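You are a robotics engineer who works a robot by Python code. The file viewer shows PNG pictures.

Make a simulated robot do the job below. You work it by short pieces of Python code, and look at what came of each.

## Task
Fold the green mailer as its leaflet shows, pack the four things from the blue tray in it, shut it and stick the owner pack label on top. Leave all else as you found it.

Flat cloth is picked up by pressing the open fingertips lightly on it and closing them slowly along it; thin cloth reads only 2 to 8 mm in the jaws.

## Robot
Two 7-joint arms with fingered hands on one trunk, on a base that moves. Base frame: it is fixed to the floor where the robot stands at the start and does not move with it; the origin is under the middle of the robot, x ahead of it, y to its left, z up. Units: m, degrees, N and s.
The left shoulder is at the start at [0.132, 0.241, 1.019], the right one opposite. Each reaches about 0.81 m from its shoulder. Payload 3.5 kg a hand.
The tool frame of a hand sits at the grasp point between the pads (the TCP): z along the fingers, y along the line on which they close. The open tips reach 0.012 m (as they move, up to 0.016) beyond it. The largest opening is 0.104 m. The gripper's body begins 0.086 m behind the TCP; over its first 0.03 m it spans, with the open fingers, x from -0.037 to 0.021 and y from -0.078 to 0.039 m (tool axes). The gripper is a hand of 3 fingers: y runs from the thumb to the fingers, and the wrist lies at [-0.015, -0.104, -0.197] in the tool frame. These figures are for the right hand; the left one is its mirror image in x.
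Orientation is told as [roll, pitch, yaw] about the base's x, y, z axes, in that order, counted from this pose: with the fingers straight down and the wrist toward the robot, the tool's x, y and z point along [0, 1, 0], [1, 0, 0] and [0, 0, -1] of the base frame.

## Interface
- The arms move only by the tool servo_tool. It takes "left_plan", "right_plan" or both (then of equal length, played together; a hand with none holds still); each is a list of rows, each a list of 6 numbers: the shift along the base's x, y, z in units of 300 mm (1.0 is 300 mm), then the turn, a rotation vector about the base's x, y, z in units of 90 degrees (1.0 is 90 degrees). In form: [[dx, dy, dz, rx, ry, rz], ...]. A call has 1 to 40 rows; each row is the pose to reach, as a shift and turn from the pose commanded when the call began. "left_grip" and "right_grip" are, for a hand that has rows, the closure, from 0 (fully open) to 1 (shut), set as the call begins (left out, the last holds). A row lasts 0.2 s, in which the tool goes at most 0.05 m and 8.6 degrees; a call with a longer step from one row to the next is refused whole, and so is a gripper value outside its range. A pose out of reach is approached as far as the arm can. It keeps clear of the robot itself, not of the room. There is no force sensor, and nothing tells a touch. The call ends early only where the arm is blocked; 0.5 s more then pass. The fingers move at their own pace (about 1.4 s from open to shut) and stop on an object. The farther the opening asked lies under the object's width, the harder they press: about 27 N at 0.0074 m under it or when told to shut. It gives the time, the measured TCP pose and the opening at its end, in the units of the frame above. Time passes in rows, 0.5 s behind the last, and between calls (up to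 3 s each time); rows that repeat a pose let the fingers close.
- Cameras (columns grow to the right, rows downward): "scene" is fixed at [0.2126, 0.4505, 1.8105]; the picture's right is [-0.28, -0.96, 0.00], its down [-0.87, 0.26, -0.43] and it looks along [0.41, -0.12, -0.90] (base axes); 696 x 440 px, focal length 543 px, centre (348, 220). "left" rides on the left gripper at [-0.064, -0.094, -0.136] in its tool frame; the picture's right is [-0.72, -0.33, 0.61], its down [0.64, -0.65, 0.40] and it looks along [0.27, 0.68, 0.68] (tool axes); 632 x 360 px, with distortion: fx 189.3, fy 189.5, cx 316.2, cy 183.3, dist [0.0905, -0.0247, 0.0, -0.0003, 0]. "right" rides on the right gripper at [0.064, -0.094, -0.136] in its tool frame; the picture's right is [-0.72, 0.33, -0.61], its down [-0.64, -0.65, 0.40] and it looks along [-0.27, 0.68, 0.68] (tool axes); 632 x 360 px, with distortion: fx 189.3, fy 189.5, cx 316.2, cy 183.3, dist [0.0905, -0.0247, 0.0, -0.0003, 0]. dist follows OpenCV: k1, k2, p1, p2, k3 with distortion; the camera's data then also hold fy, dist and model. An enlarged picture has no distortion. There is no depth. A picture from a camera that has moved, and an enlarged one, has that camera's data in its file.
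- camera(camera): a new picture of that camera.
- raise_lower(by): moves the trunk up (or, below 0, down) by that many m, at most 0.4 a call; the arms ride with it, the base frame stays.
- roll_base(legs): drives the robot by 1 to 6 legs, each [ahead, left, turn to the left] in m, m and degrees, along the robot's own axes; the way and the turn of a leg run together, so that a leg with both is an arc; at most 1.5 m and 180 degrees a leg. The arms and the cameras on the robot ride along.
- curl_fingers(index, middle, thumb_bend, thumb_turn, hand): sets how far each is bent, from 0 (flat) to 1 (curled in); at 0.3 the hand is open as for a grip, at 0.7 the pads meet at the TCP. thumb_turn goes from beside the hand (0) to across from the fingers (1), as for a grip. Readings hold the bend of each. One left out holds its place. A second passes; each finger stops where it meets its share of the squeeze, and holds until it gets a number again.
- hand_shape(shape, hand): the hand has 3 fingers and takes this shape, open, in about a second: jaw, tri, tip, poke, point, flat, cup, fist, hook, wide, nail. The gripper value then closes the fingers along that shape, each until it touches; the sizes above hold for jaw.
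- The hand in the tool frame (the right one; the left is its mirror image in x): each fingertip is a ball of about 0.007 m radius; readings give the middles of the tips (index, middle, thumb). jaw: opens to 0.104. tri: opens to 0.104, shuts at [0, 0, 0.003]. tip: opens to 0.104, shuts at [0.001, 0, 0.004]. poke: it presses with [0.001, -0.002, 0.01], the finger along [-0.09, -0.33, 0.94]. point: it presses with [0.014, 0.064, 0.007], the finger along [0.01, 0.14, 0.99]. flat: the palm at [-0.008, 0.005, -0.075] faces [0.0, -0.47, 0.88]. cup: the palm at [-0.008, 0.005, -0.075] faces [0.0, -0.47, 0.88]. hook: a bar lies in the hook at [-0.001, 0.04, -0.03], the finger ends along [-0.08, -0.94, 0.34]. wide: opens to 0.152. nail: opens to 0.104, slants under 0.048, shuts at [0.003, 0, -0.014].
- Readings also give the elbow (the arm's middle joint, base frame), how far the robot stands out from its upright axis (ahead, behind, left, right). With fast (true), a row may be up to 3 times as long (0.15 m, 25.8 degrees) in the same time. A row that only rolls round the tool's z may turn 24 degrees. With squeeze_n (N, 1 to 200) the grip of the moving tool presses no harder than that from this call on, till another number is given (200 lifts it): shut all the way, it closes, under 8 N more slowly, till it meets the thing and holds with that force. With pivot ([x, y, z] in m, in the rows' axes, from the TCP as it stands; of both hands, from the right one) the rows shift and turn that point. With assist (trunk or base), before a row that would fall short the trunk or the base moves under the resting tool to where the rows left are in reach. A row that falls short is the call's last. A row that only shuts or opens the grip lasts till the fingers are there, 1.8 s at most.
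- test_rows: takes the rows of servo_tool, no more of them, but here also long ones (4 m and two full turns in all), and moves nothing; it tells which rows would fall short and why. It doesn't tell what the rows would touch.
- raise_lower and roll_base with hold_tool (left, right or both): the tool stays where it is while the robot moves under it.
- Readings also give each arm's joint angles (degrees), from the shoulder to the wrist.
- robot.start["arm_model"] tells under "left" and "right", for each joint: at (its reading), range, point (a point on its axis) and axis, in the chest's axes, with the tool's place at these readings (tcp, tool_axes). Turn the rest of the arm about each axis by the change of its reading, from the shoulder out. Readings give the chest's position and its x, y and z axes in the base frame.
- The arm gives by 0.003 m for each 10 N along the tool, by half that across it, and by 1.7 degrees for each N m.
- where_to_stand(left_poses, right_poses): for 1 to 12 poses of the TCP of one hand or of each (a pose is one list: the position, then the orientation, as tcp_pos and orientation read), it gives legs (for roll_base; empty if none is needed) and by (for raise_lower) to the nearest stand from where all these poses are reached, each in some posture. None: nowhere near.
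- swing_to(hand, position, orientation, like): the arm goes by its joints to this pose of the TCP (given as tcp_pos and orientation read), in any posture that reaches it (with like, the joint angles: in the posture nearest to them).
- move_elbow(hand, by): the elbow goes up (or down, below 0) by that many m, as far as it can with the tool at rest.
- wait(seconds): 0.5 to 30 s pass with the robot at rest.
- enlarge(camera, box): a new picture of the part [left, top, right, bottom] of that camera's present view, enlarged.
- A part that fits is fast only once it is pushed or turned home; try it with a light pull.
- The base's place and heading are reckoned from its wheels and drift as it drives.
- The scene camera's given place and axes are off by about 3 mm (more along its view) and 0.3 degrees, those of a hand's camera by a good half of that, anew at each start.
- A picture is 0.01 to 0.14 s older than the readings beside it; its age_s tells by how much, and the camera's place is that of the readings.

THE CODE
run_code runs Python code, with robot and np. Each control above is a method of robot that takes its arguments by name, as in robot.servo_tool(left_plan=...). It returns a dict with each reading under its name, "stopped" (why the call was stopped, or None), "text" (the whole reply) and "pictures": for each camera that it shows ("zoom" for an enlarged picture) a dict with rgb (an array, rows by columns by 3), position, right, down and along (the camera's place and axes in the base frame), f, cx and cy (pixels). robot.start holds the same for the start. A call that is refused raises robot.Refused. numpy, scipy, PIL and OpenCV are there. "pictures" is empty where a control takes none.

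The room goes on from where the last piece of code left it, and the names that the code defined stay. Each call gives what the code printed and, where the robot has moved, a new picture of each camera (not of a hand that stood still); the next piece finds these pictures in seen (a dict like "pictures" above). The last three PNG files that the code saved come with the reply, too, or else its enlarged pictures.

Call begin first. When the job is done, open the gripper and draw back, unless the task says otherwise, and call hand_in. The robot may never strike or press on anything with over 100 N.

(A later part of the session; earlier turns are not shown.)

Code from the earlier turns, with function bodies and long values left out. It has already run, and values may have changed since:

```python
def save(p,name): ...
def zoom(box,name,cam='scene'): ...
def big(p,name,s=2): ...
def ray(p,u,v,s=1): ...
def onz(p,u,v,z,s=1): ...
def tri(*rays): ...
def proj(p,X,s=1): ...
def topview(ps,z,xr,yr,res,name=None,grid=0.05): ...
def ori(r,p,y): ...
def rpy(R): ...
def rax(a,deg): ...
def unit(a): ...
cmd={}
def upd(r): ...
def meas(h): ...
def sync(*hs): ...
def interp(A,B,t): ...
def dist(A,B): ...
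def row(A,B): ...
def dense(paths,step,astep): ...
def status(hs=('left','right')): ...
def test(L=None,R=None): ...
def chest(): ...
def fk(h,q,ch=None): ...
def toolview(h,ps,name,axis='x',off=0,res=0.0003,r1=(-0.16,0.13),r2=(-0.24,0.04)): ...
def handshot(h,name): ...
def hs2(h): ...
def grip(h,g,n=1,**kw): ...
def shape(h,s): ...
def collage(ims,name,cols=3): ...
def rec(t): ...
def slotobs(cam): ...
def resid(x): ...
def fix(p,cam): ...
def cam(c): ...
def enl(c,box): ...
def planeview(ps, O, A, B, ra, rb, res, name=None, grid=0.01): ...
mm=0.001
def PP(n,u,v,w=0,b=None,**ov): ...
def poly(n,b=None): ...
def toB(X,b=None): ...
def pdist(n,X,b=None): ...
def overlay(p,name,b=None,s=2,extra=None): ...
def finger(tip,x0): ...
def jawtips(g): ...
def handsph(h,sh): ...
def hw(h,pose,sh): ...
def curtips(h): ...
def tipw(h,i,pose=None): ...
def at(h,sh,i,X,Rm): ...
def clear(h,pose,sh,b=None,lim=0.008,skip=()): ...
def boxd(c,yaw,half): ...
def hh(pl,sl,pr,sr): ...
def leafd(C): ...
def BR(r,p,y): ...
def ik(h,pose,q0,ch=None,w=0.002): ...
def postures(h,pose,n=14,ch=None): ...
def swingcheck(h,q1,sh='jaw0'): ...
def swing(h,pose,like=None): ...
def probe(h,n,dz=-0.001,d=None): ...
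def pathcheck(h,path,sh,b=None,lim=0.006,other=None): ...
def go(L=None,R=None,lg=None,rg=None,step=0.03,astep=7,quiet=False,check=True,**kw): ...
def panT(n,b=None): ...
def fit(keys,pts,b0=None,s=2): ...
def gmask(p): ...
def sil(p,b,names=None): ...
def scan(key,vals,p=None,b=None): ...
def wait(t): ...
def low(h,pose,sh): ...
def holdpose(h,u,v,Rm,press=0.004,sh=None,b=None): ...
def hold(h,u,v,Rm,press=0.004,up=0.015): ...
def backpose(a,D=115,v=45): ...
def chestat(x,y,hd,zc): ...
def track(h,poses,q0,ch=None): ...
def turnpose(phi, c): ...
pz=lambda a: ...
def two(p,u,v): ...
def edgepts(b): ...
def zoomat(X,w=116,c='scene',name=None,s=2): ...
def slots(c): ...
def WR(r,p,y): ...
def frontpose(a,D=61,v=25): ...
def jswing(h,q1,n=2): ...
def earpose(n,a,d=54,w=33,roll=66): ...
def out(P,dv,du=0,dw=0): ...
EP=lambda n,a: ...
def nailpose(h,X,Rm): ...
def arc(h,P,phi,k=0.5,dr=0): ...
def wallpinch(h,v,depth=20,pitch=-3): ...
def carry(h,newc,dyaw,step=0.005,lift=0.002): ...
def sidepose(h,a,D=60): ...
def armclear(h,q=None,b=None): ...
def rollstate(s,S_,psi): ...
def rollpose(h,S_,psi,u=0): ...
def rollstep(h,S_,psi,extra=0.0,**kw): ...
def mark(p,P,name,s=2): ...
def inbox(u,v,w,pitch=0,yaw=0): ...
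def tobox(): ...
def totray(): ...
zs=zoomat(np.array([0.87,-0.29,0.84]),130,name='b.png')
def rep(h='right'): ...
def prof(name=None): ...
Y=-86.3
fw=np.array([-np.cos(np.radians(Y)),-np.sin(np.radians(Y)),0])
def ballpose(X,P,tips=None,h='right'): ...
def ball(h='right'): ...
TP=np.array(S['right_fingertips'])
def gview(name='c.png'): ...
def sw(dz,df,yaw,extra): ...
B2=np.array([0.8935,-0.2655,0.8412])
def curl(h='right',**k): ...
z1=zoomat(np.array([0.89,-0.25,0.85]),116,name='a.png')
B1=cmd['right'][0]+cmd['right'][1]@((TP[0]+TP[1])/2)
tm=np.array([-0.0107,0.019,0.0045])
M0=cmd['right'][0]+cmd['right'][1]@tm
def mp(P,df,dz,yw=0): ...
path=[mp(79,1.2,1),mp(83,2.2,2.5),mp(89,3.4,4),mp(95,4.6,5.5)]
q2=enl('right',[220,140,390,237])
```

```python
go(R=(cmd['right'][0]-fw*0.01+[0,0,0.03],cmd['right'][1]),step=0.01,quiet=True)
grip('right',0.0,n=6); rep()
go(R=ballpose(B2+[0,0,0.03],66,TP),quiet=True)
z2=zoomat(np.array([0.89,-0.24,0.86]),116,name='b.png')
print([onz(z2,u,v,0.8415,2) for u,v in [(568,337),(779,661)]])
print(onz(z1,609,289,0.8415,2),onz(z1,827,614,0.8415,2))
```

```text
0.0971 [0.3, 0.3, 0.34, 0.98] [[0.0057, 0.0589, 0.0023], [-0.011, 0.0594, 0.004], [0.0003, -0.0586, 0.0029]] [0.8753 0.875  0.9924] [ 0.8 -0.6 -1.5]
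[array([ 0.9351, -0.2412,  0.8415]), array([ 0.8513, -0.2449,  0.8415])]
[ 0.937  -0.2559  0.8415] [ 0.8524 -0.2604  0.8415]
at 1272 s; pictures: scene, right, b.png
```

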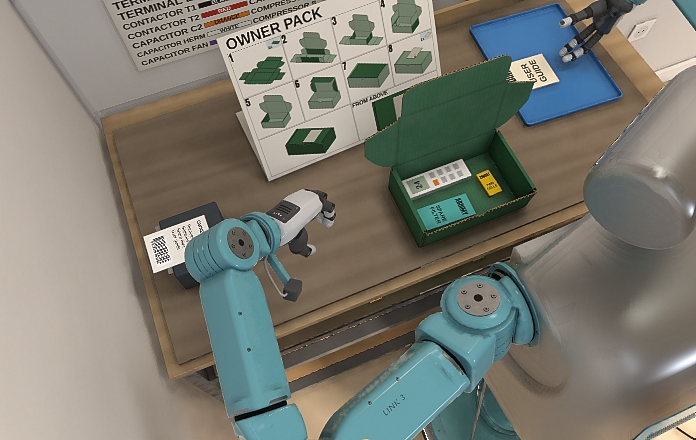

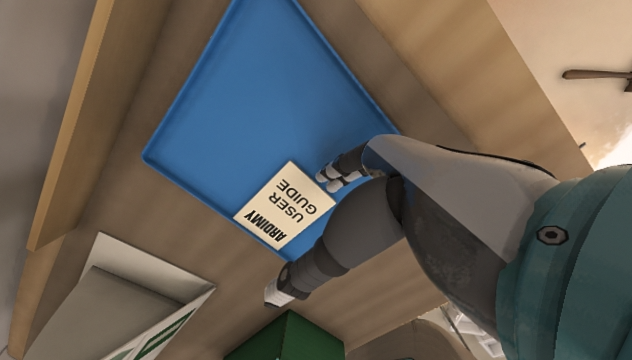

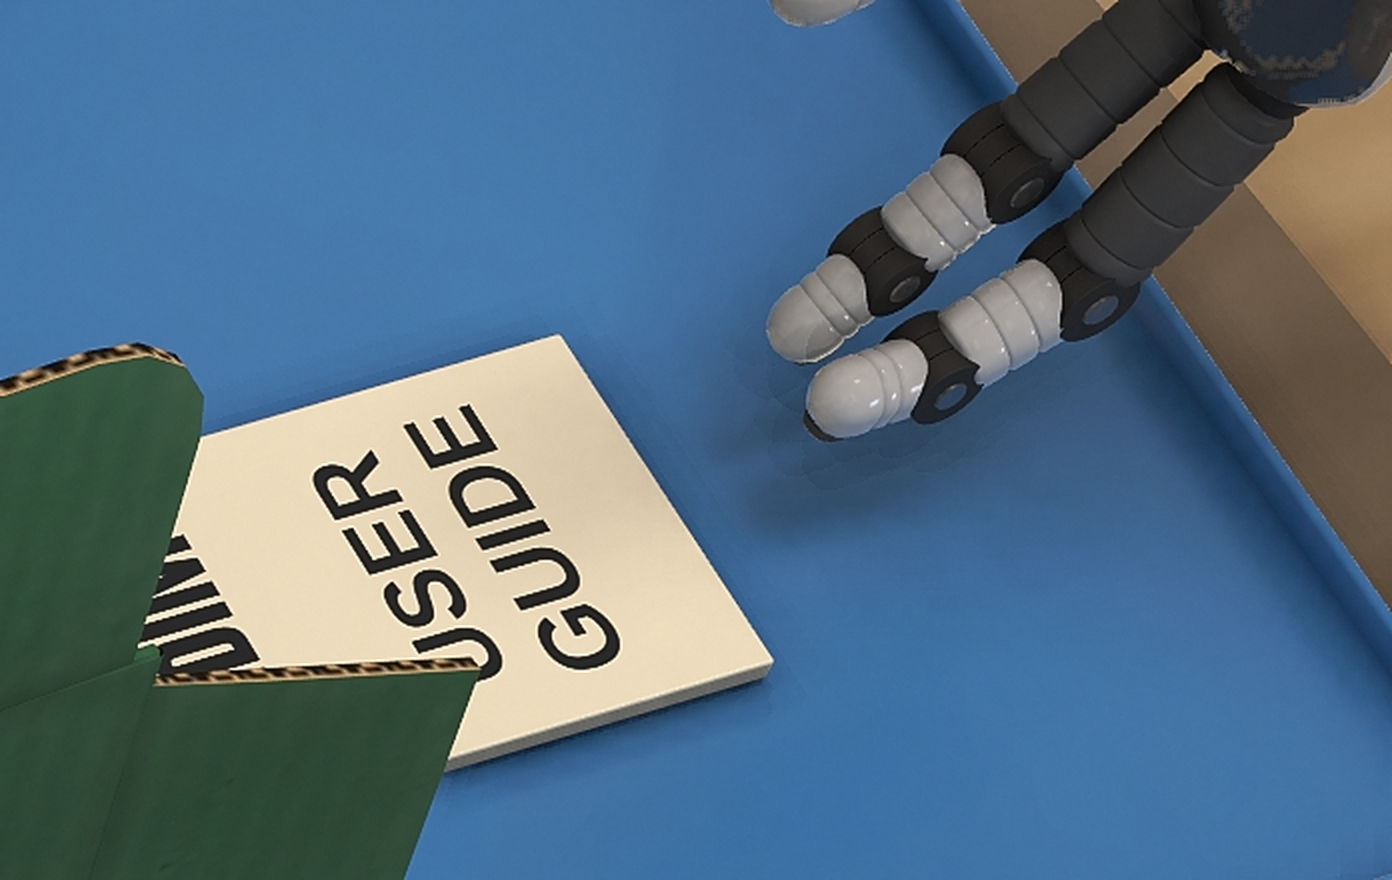

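```python
Ge=(onz(z2,559,335,0.8415,2)+onz(z2,773,661,0.8415,2))/2; print(Ge)
B1=np.array([Ge[0]-0.0005,Ge[1]-0.0033,0.8422])
go(R=[ballpose(B1-fw*0.012+[0,0,0.008],66,TP),ballpose(B1-fw*0.012,66,TP)],step=0.006,quiet=True); rep()
go(R=ballpose(B1,66,TP),step=0.003,quiet=True); rep(); print(ball())
curl(index=0.28); rep()
go(R=[ballpose(B1+fw*0.0008,70,TP),ballpose(B1+fw*0.001+[0,0,0.0005],77,TP)],astep=8,check=False,quiet=True); print(ball()); rep()
za=zoomat(np.array([0.89,-0.22,0.86]),116,name='a.png')
go(R=ballpose(B1+[0,0,0.0005],77,TP),check=False,quiet=True); rep()
curl(middle=0.40); rep()
zb=zoomat(np.array([0.89,-0.22,0.86]),116,name='b.png')
curl(middle=0.52); curl(middle=0.60); rep(); print(tipw('right',0),tipw('right',1))
zc=zoomat(np.array([0.89,-0.22,0.86]),116,name='c.png')
```

```text
[ 0.8939 -0.2417  0.8415]
0.0966 [0.31, 0.31, 0.34, 0.98] [[0.0067, 0.0566, 0.0035], [-0.011, 0.058, 0.0042], [-0.0001, -0.0605, 0.0025]] [0.8443 0.8426 0.9517] [-0.8 -0.8  0. ]
0.0959 [0.32, 0.31, 0.34, 0.97] [[0.0066, 0.0583, 0.0024], [-0.011, 0.058, 0.0042], [0.0005, -0.0596, 0.0017]] [0.8446 0.844  0.9519] [ 0.2 -3.2  1.1]
[ 0.894  -0.249   0.8443]
0.1015 [0.32, 0.3, 0.34, 0.97] [[0.0064, 0.0568, 0.0029], [-0.0109, 0.0592, 0.0046], [0.0005, -0.0596, 0.0017]] [0.8458 0.8428 0.9521] [-0.3 -1.6  1.2]
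[ 0.8957 -0.2502  0.844 ]
0.1067 [0.27, 0.29, 0.34, 0.97] [[0.006, 0.0626, 0.001], [-0.0108, 0.0599, 0.0043], [0.0001, -0.0595, 0.0012]] [0.8432 0.8448 0.9615] [ 1.7 -3.5  3.3]
0.1067 [0.27, 0.29, 0.34, 0.97] [[0.006, 0.0626, 0.001], [-0.0108, 0.0599, 0.0043], [0.0001, -0.0595, 0.0012]] [0.8432 0.8449 0.9615] [ 1.7 -2.5  3.3]
0.1032 [0.31, 0.46, 0.34, 0.97] [[0.0062, 0.0574, 0.0029], [-0.0111, 0.0394, 0.0027], [-0.0005, -0.0584, 0.0024]] [0.8441 0.8616 0.9569] [ 1.8 -1.7 -0.2]
0.101 [0.32, 0.58, 0.34, 0.97] [[0.0069, 0.0561, 0.003], [-0.0112, 0.0232, 0.0023], [-0.0005, -0.0584, 0.0024]] [0.8444 0.8765 0.9561] [ 0.6 -1.5 -1.1]
[ 0.9034 -0.246   0.8444] [ 0.8847 -0.2405  0.8765]
at 1284 s; pictures: scene, right, a.png, b.png, c.png
```

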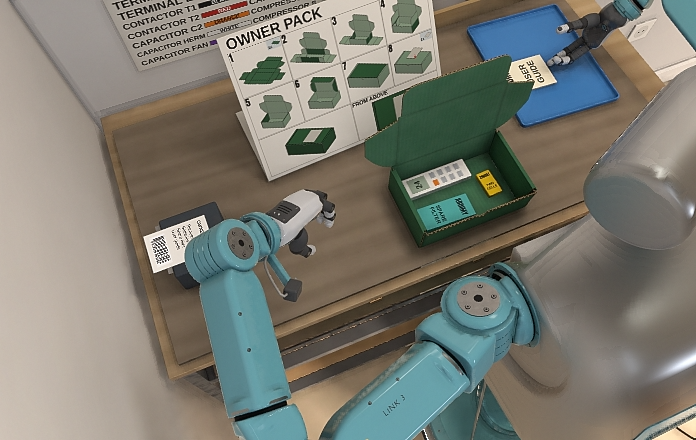

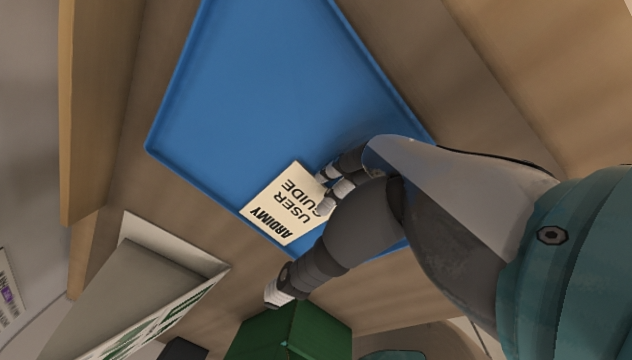

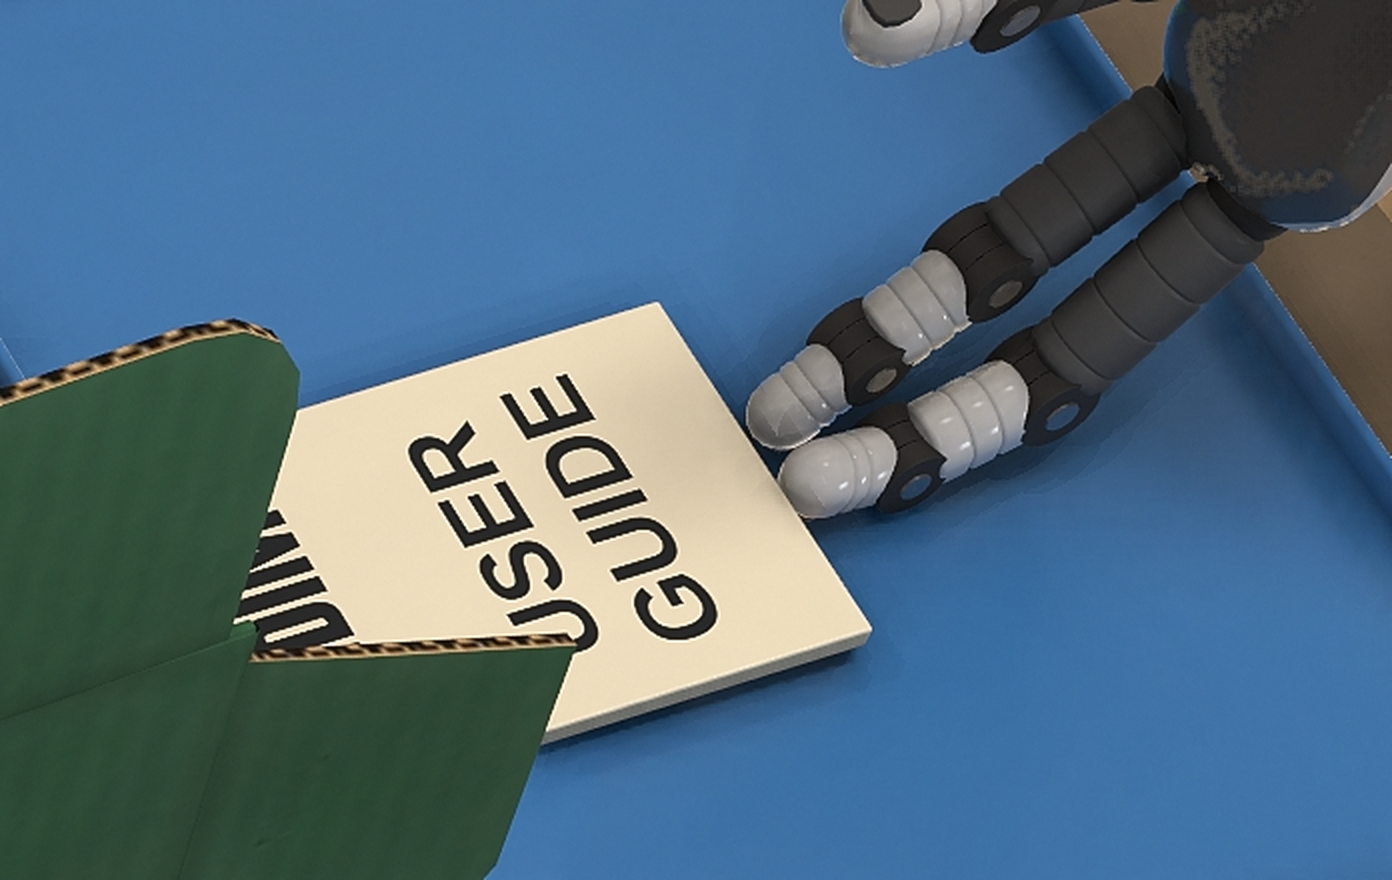

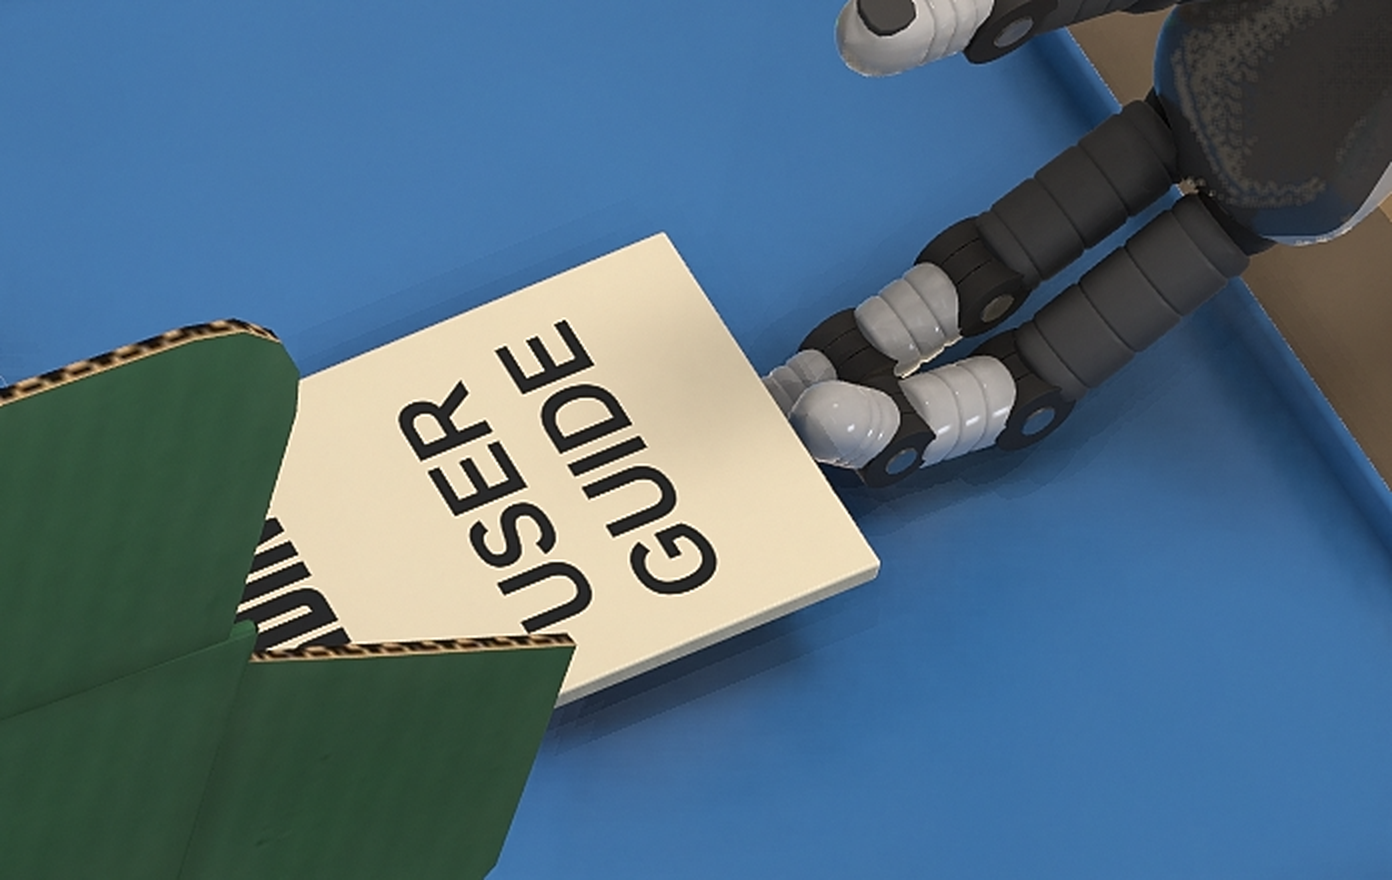

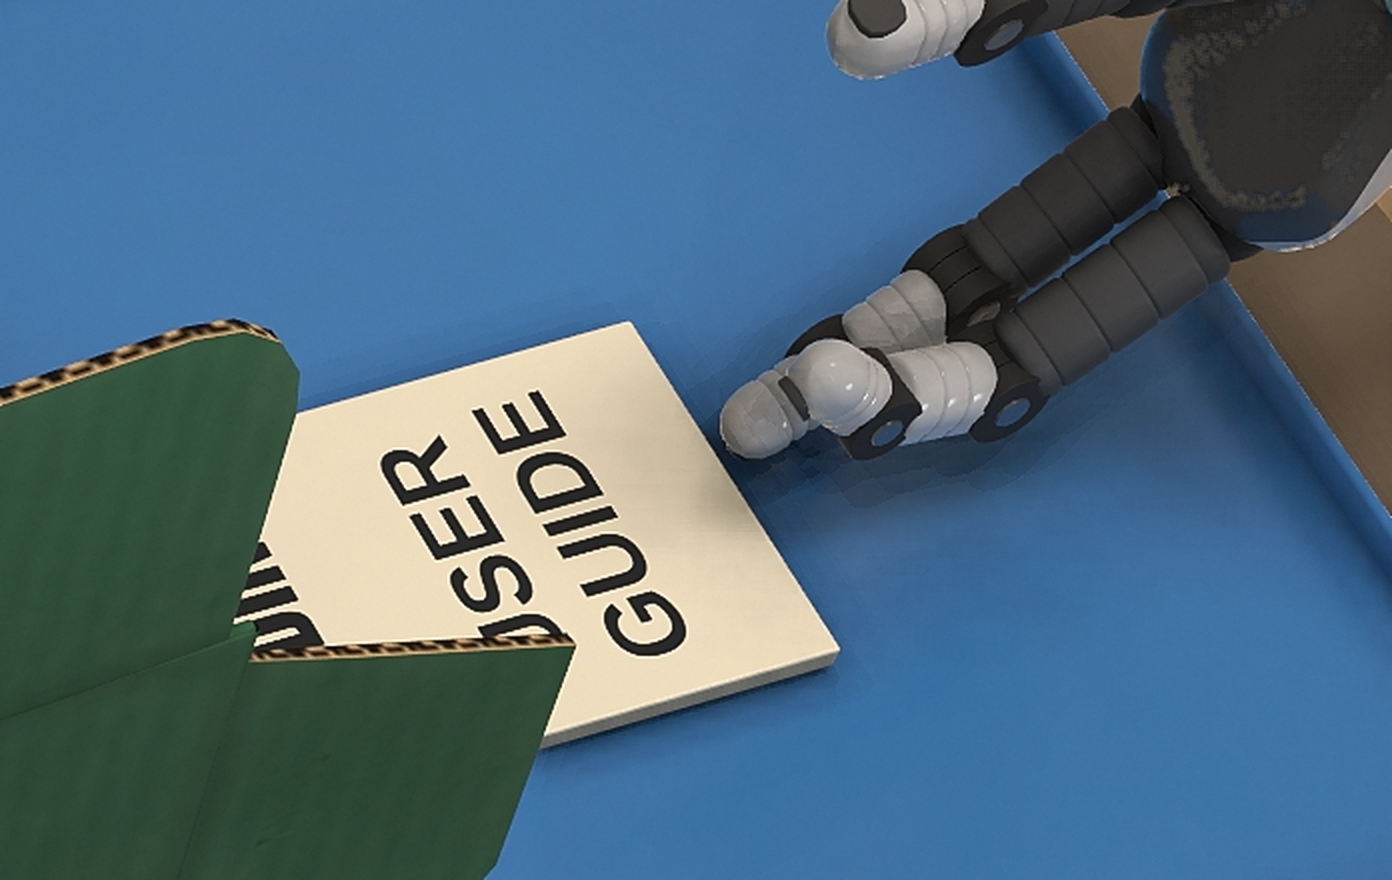

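```python
go(R=(cmd['right'][0]-fw*0.01+[0,0,0.03],cmd['right'][1]),step=0.01,quiet=True)
grip('right',0.0,n=6)
def trayview(name='a.png'):
    zt=enl('scene',[460,0,650,130]); a=np.asarray(zt['rgb']); return zt
zt=trayview(); big(zt,'a.png',2)
# reference corners from the first zoom (tray untouched)
print('ref near-right',onz(zs,1335,655,0.848,2))
T=ballpose(np.array([0.905,-0.325,0.88]),20,TP); print(test(R=T)); go(R=T)
```

```text
ref near-right [ 0.7772 -0.3842  0.848 ]
every row is in reach
right fingertips at the last pose, as now bent (base frame): [[0.914, -0.324, 0.879], [0.897, -0.326, 0.878], [0.9, -0.215, 0.921]]
right tcp [ 0.9042 -0.2725  0.9025] rpy [0.0, 20.0, -86.2] err [ 0.4 -1.5 -1. ] 0.1 w 0.0984 q [102.4, 41.0, -80.9, 77.2, 73.2, -107.8, 124.9] elb [0.6603, -0.4057, 1.0899]
at 1289 s; pictures: scene, right, a.png
```

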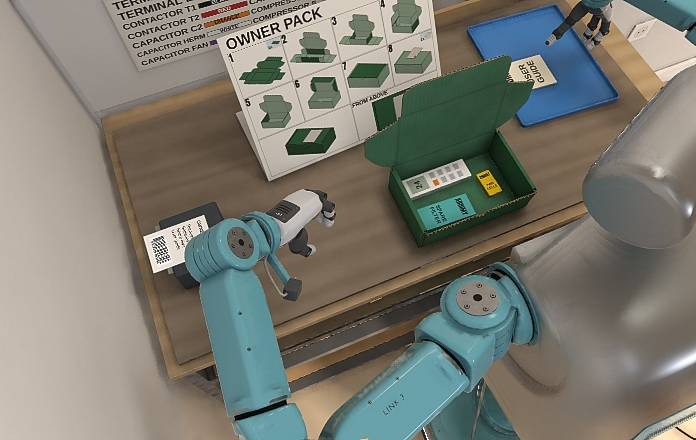

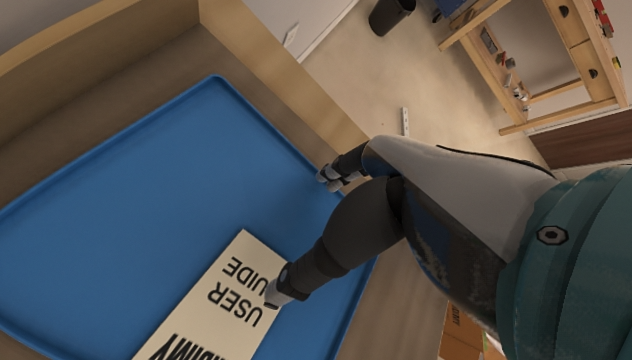

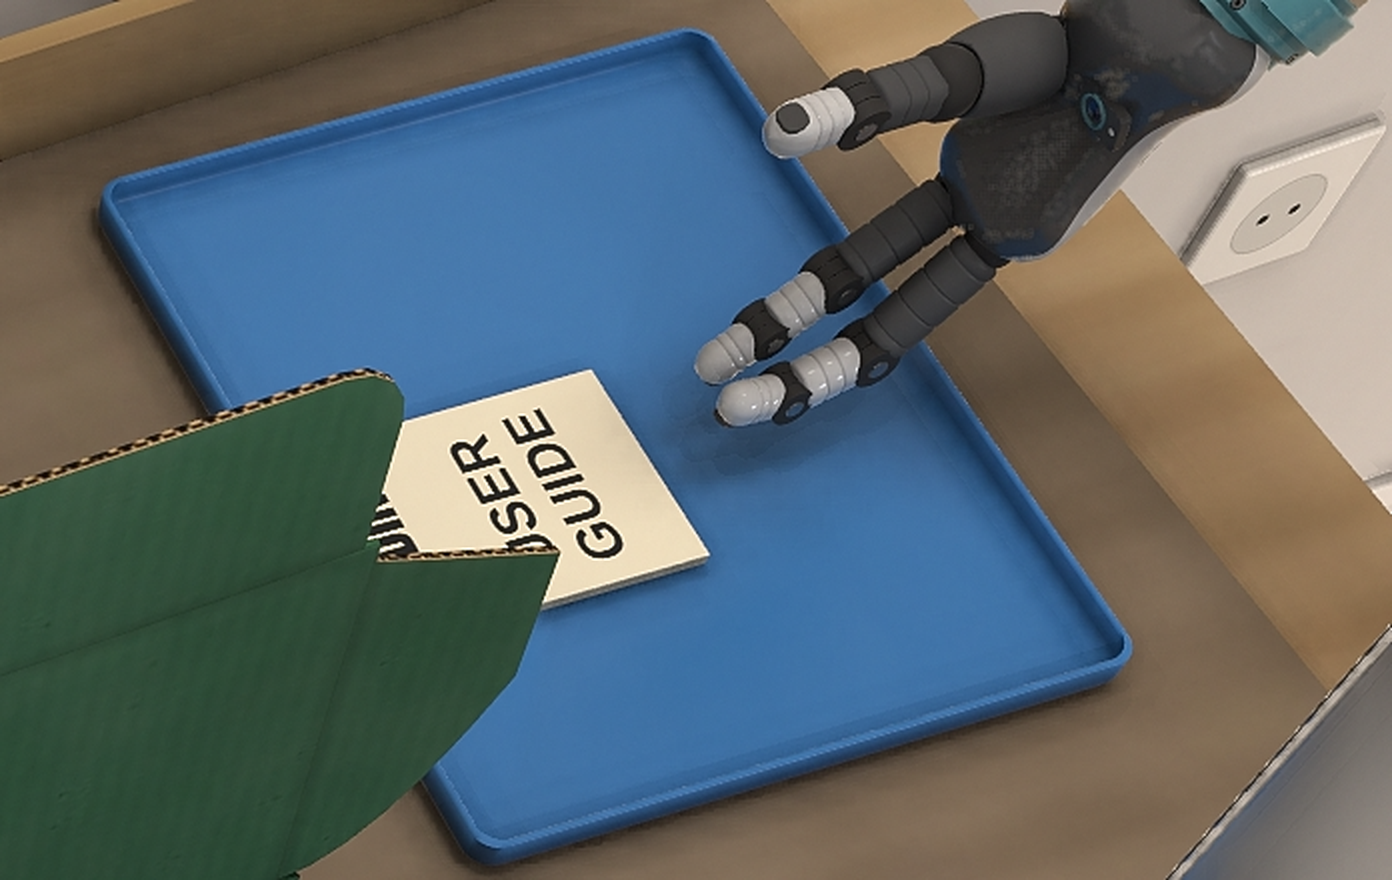

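```python
c1=onz(zt,1131,645,0.848,2); c2=onz(zt,706,34,0.848,2); print(c1,c2,np.degrees(np.arctan2(*(c2-c1)[[1,0]])))
go(R=ballpose(np.array([0.905,-0.322,0.846]),20,TP),step=0.008,quiet=True); rep()
go(R=ballpose(np.array([0.907,-0.362,0.846]),20,TP),step=0.005,quiet=True); rep()
go(R=[ballpose(np.array([0.907,-0.35,0.85]),20,TP),ballpose(np.array([0.90,-0.31,0.88]),40,TP)],quiet=True)
zt=trayview(); big(zt,'a.png',2)
```

```text
[ 0.7729 -0.3484  0.848 ] [ 1.0614 -0.3366  0.848 ] 2.344194780106639
0.0984 [0.3, 0.3, 0.34, 0.97] [[0.0061, 0.0579, 0.0026], [-0.0111, 0.0591, 0.0039], [0.0, -0.0599, 0.001]] [0.8455 0.8438 0.8872] [-1.2  0.1 -1.8]
0.0978 [0.3, 0.3, 0.34, 0.97] [[0.0061, 0.0579, 0.0026], [-0.0111, 0.0591, 0.0039], [0.0, -0.0599, 0.001]] [0.8462 0.8445 0.8879] [ 0.6  2.  -1.1]
at 1294 s; pictures: scene, right, a.png
```

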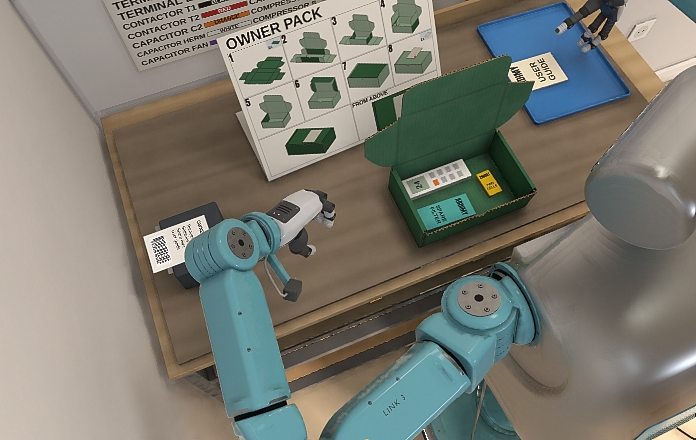

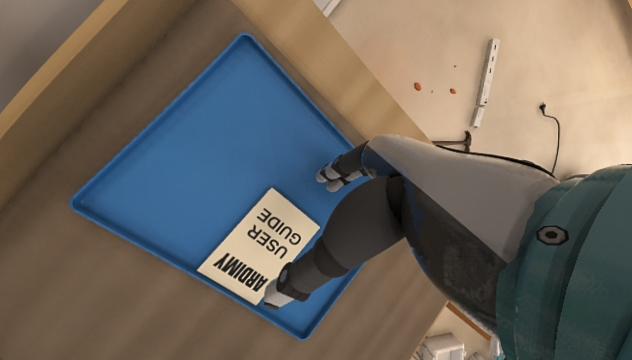

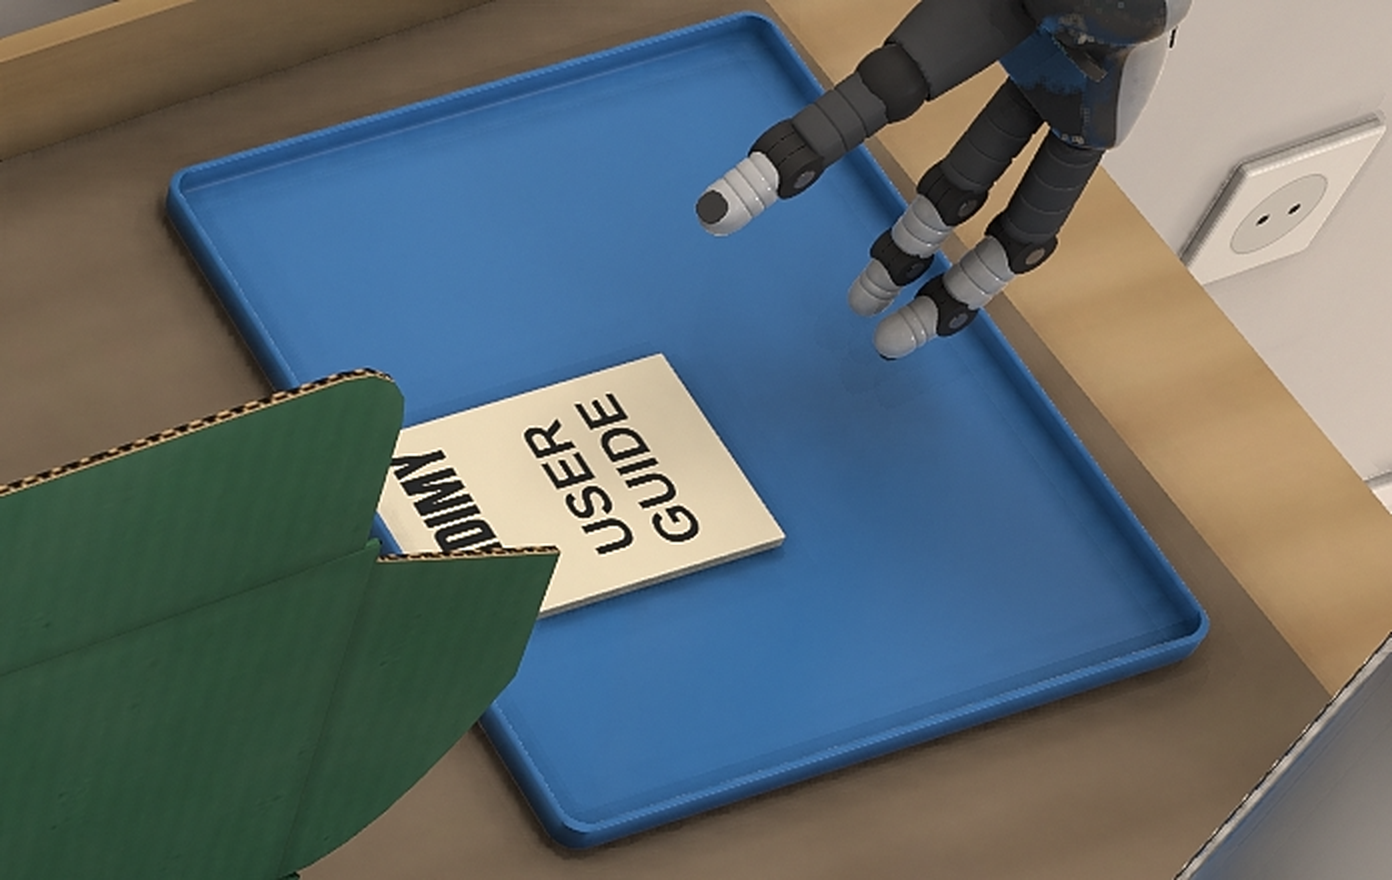

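```python
c1=onz(zt,1207,623,0.848,2); c2=onz(zt,765,17,0.848,2); print(c1,c2,np.degrees(np.arctan2(*(c2-c1)[[1,0]])))
Ge=(onz(zt,660,354,0.8415,2)+onz(zt,785,537,0.8415,2))/2; print(Ge)
B1=np.array([Ge[0]-0.0005,Ge[1]-0.0033,0.8422])
go(R=ballpose(B1-fw*0.012+[0,0,0.015],66,TP)); rep()
go(R=ballpose(B1-fw*0.012,66,TP),step=0.004,quiet=True); rep()
go(R=ballpose(B1,66,TP),step=0.003,quiet=True); rep(); print(ball())
za=zoomat(np.array([0.89,-0.24,0.86]),116,name='a.png')
```

```text
[ 0.7738 -0.3768  0.848 ] [ 1.063  -0.3607  0.848 ] 3.1831913627692865
[ 0.8925 -0.2622  0.8415]
right tcp [ 0.8943 -0.2587  0.911 ] rpy [0.7, 66.1, -85.8] err [ 0.6 -1.9 -1.4] 0.3 w 0.0983 q [86.3, 52.8, -61.1, 69.5, 102.8, -91.6, 107.8] elb [0.6155, -0.4587, 1.0441]
0.0983 [0.3, 0.3, 0.34, 0.97] [[0.0061, 0.0579, 0.0026], [-0.0111, 0.0591, 0.0039], [0.0, -0.0599, 0.001]] [0.857  0.8553 0.9654] [ 0.6 -1.9 -1.4]
0.0977 [0.31, 0.31, 0.34, 0.97] [[0.0061, 0.0579, 0.0026], [-0.0109, 0.0587, 0.004], [0.0, -0.0599, 0.001]] [0.8438 0.8424 0.952 ] [-0.9 -1.4  0.3]
0.0963 [0.31, 0.31, 0.34, 0.97] [[0.0061, 0.0579, 0.0026], [-0.0109, 0.0587, 0.004], [0.0, -0.0599, 0.001]] [0.8439 0.8425 0.9516] [ 0.2 -3.7  0.2]
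[ 0.8923 -0.27    0.8432]
at 1298 s; pictures: scene, right, a.png
```

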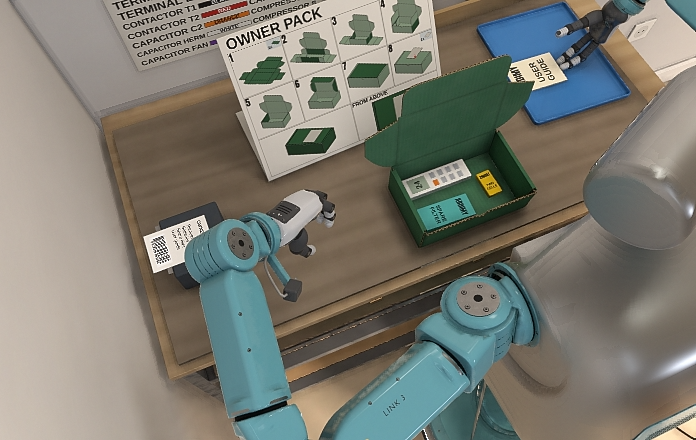

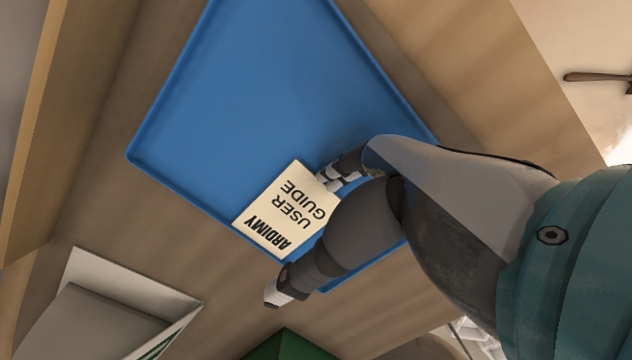

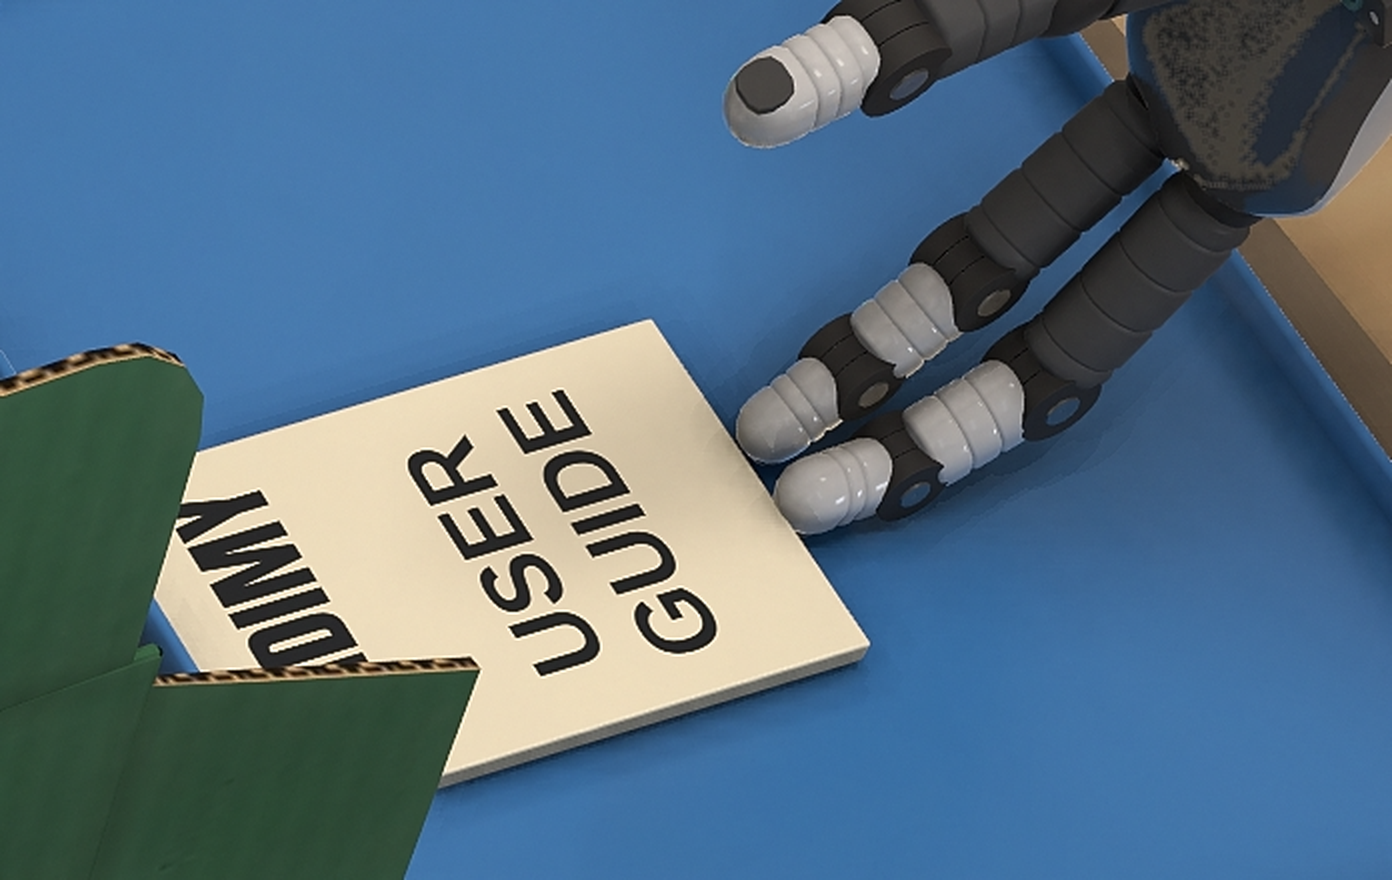

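```python
go(R=ballpose(B1+[0,0,-0.0008],66,TP),quiet=True,check=False)
curl(index=0.28); rep()
go(R=[ballpose(B1+fw*0.0008+[0,0,-0.0008],70,TP),ballpose(B1+fw*0.001+[0,0,0.0],77,TP)],astep=8,check=False,quiet=True); print(ball()); rep()
curl(middle=0.43); rep(); print(tipw('right',0),tipw('right',1))
za=zoomat(np.array([0.89,-0.23,0.87]),116,name='a.png')
al=np.degrees(np.arcsin((tipw('right',1)[2]-0.8355-0.005)/0.132)); print('alpha',al)
def arcmove(a0,a1,feed,n=None):
    n=n or int(np.ceil((a1-a0)/2.5)); P0=cmd['right']; out=[]; acc=np.zeros(3); r0=np.radians(a0)
    for a in np.linspace(a0,a1,n+1)[1:]:
        r=np.radians(a); acc=acc+feed*(a1-a0)/n*(fw*np.cos(r)-np.array([0,0,np.sin(r)]))
        d=fw*(132*(np.cos(r0)-np.cos(r))-1.5*(np.sin(r)-np.sin(r0)))+np.array([0,0,132*(np.sin(r)-np.sin(r0))+4*(np.cos(r)-np.cos(r0))])
        out.append((P0[0]+(d+acc)*mm,P0[1]))
    return out
go(R=[(cmd['right'][0]+fw*0.001+[0,0,0.001],cmd['right'][1])],check=False,quiet=True)
go(R=arcmove(al,28,0.35),check=False); rep(); print(tipw('right',0),tipw('right',1))
zb=zoomat(np.array([0.89,-0.23,0.87]),116,name='b.png')
q2=enl('right',[220,140,390,237]); big(q2,'c.png',2)
```

```text
0.1056 [0.29, 0.29, 0.34, 0.97] [[0.0055, 0.0605, 0.0026], [-0.0106, 0.0612, 0.0041], [0.0, -0.0599, 0.001]] [0.8426 0.8412 0.9526] [ 0.4 -1.3  2. ]
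[ 0.893  -0.2705  0.8446]
0.1044 [0.29, 0.3, 0.34, 0.97] [[0.0064, 0.0598, 0.0018], [-0.011, 0.058, 0.0053], [0.0, -0.0599, 0.001]] [0.8442 0.8449 0.9605] [ 0.6 -5.   2.3]
0.1027 [0.32, 0.48, 0.34, 0.97] [[0.0058, 0.0581, 0.0026], [-0.0108, 0.0358, 0.0029], [0.0, -0.0599, 0.001]] [0.8427 0.8642 0.9579] [ 1.7 -2.7 -0.5]
[ 0.9021 -0.2677  0.8427] [ 0.8851 -0.2634  0.8642]
alpha 10.348044362641193
right tcp [ 0.8925 -0.2372  0.9363] rpy [0.9, 76.9, -85.3] err [ 0.2 -2.1 -0.7] 0.3 w 0.1062 q [85.3, 52.8, -58.9, 68.4, 112.2, -89.8, 106.7] elb [0.6155, -0.4566, 1.039]
0.1062 [0.28, 0.49, 0.34, 0.97] [[0.0049, 0.061, 0.0019], [-0.0107, 0.0344, 0.002], [0.0, -0.0599, 0.001]] [0.8765 0.9023 0.9944] [ 0.2 -2.1 -0.7]
[ 0.8984 -0.2488  0.8765] [ 0.8823 -0.2437  0.9023]
at 1305 s; pictures: scene, right, a.png, b.png, c.png
```

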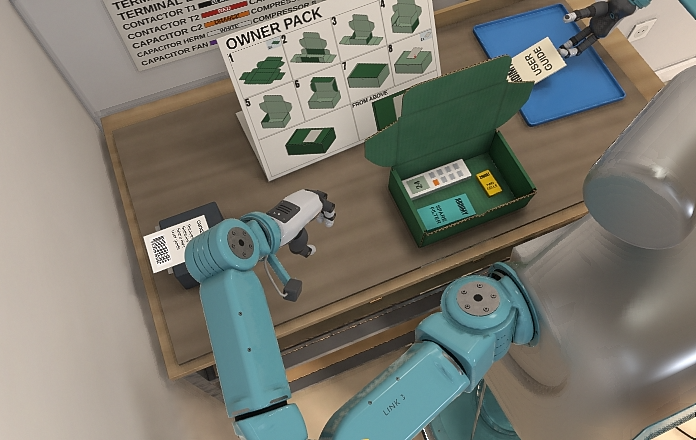

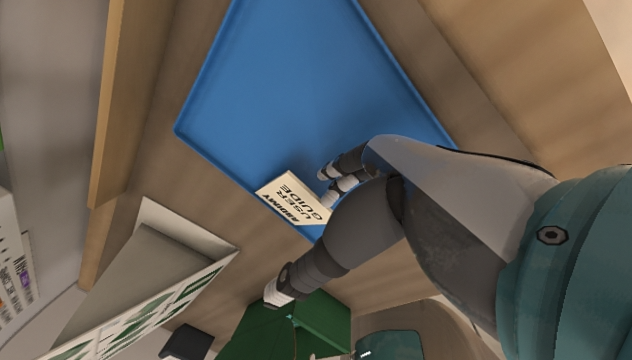

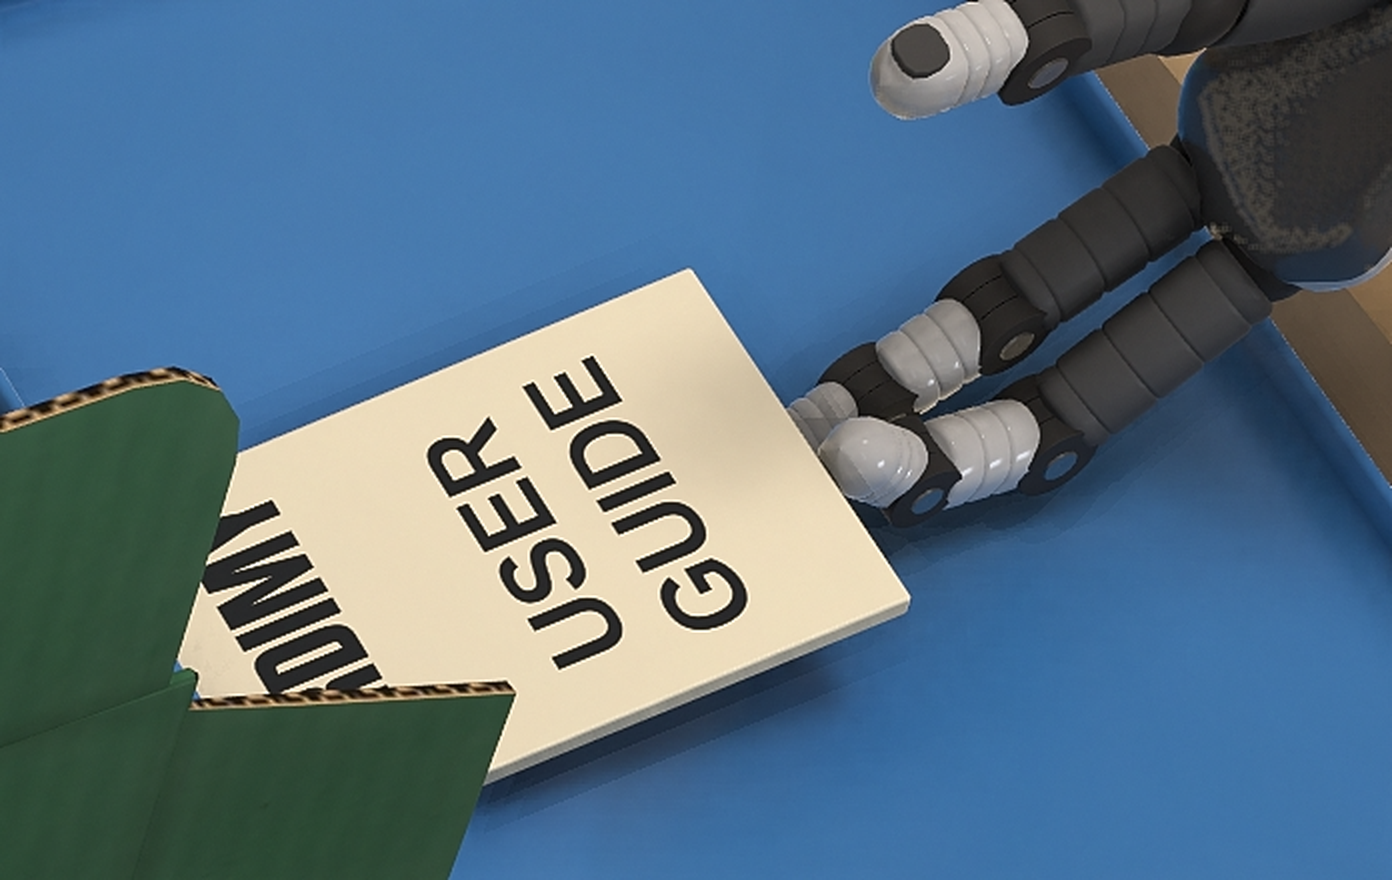

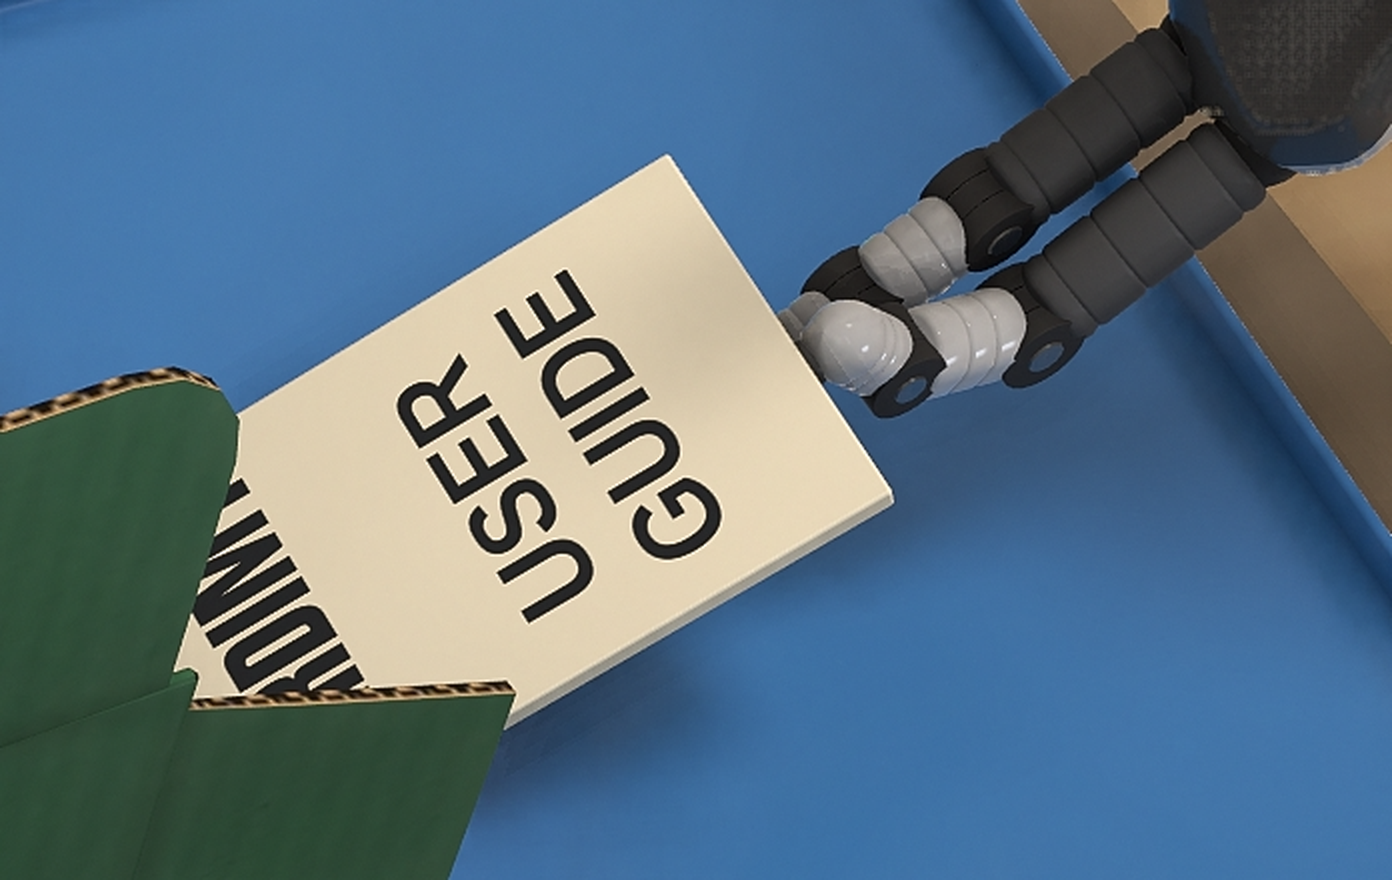

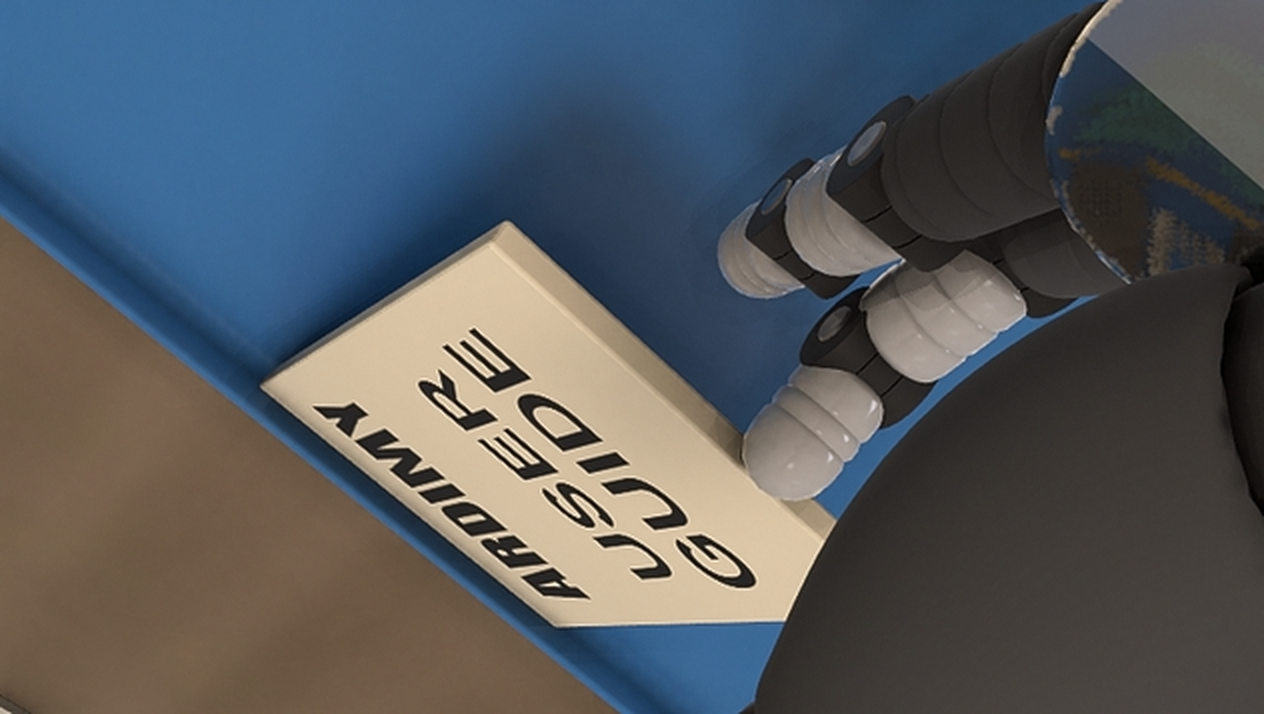

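```python
go(R=arcmove(28,44,0.3),check=False); rep(); print(tipw('right',0),tipw('right',1))
za=zoomat(np.array([0.89,-0.21,0.89]),116,name='a.png')
go(R=arcmove(44,57,0.2),check=False); rep(); print(tipw('right',0),tipw('right',1))
zb=zoomat(np.array([0.89,-0.21,0.89]),116,name='b.png')
q2=enl('right',[220,140,390,237]); big(q2,'c.png',2)
```

```text
right tcp [ 0.8914 -0.2119  0.9629] rpy [1.6, 76.8, -84.7] err [ 0.7 -1.8 -0.3] 0.4 w 0.1062 q [87.8, 51.4, -58.3, 71.6, 111.7, -90.3, 112.4] elb [0.624, -0.4523, 1.0445]
0.1062 [0.28, 0.52, 0.34, 0.97] [[0.0049, 0.061, 0.0019], [-0.0108, 0.032, 0.002], [0.0, -0.0599, 0.001]] [0.9031 0.9312 1.021 ] [ 0.7 -1.8 -0.3]
[ 0.8975 -0.2236  0.9031] [ 0.8812 -0.2179  0.9312]
right tcp [ 0.8893 -0.1857  0.9777] rpy [1.3, 77.1, -85.0] err [ 0.2 -0.  -1.7] 0.3 w 0.1062 q [89.2, 49.6, -58.1, 74.3, 111.4, -89.6, 117.3] elb [0.6292, -0.4453, 1.0501]
0.1062 [0.28, 0.48, 0.34, 0.97] [[0.0049, 0.061, 0.0019], [-0.0108, 0.0362, 0.0034], [0.0, -0.0599, 0.001]] [0.9178 0.9416 1.0359] [ 0.2 -0.  -1.7]
[ 0.8953 -0.1971  0.9178] [ 0.879  -0.1911  0.9416]
at 1309 s; pictures: scene, right, a.png, b.png, c.png
```

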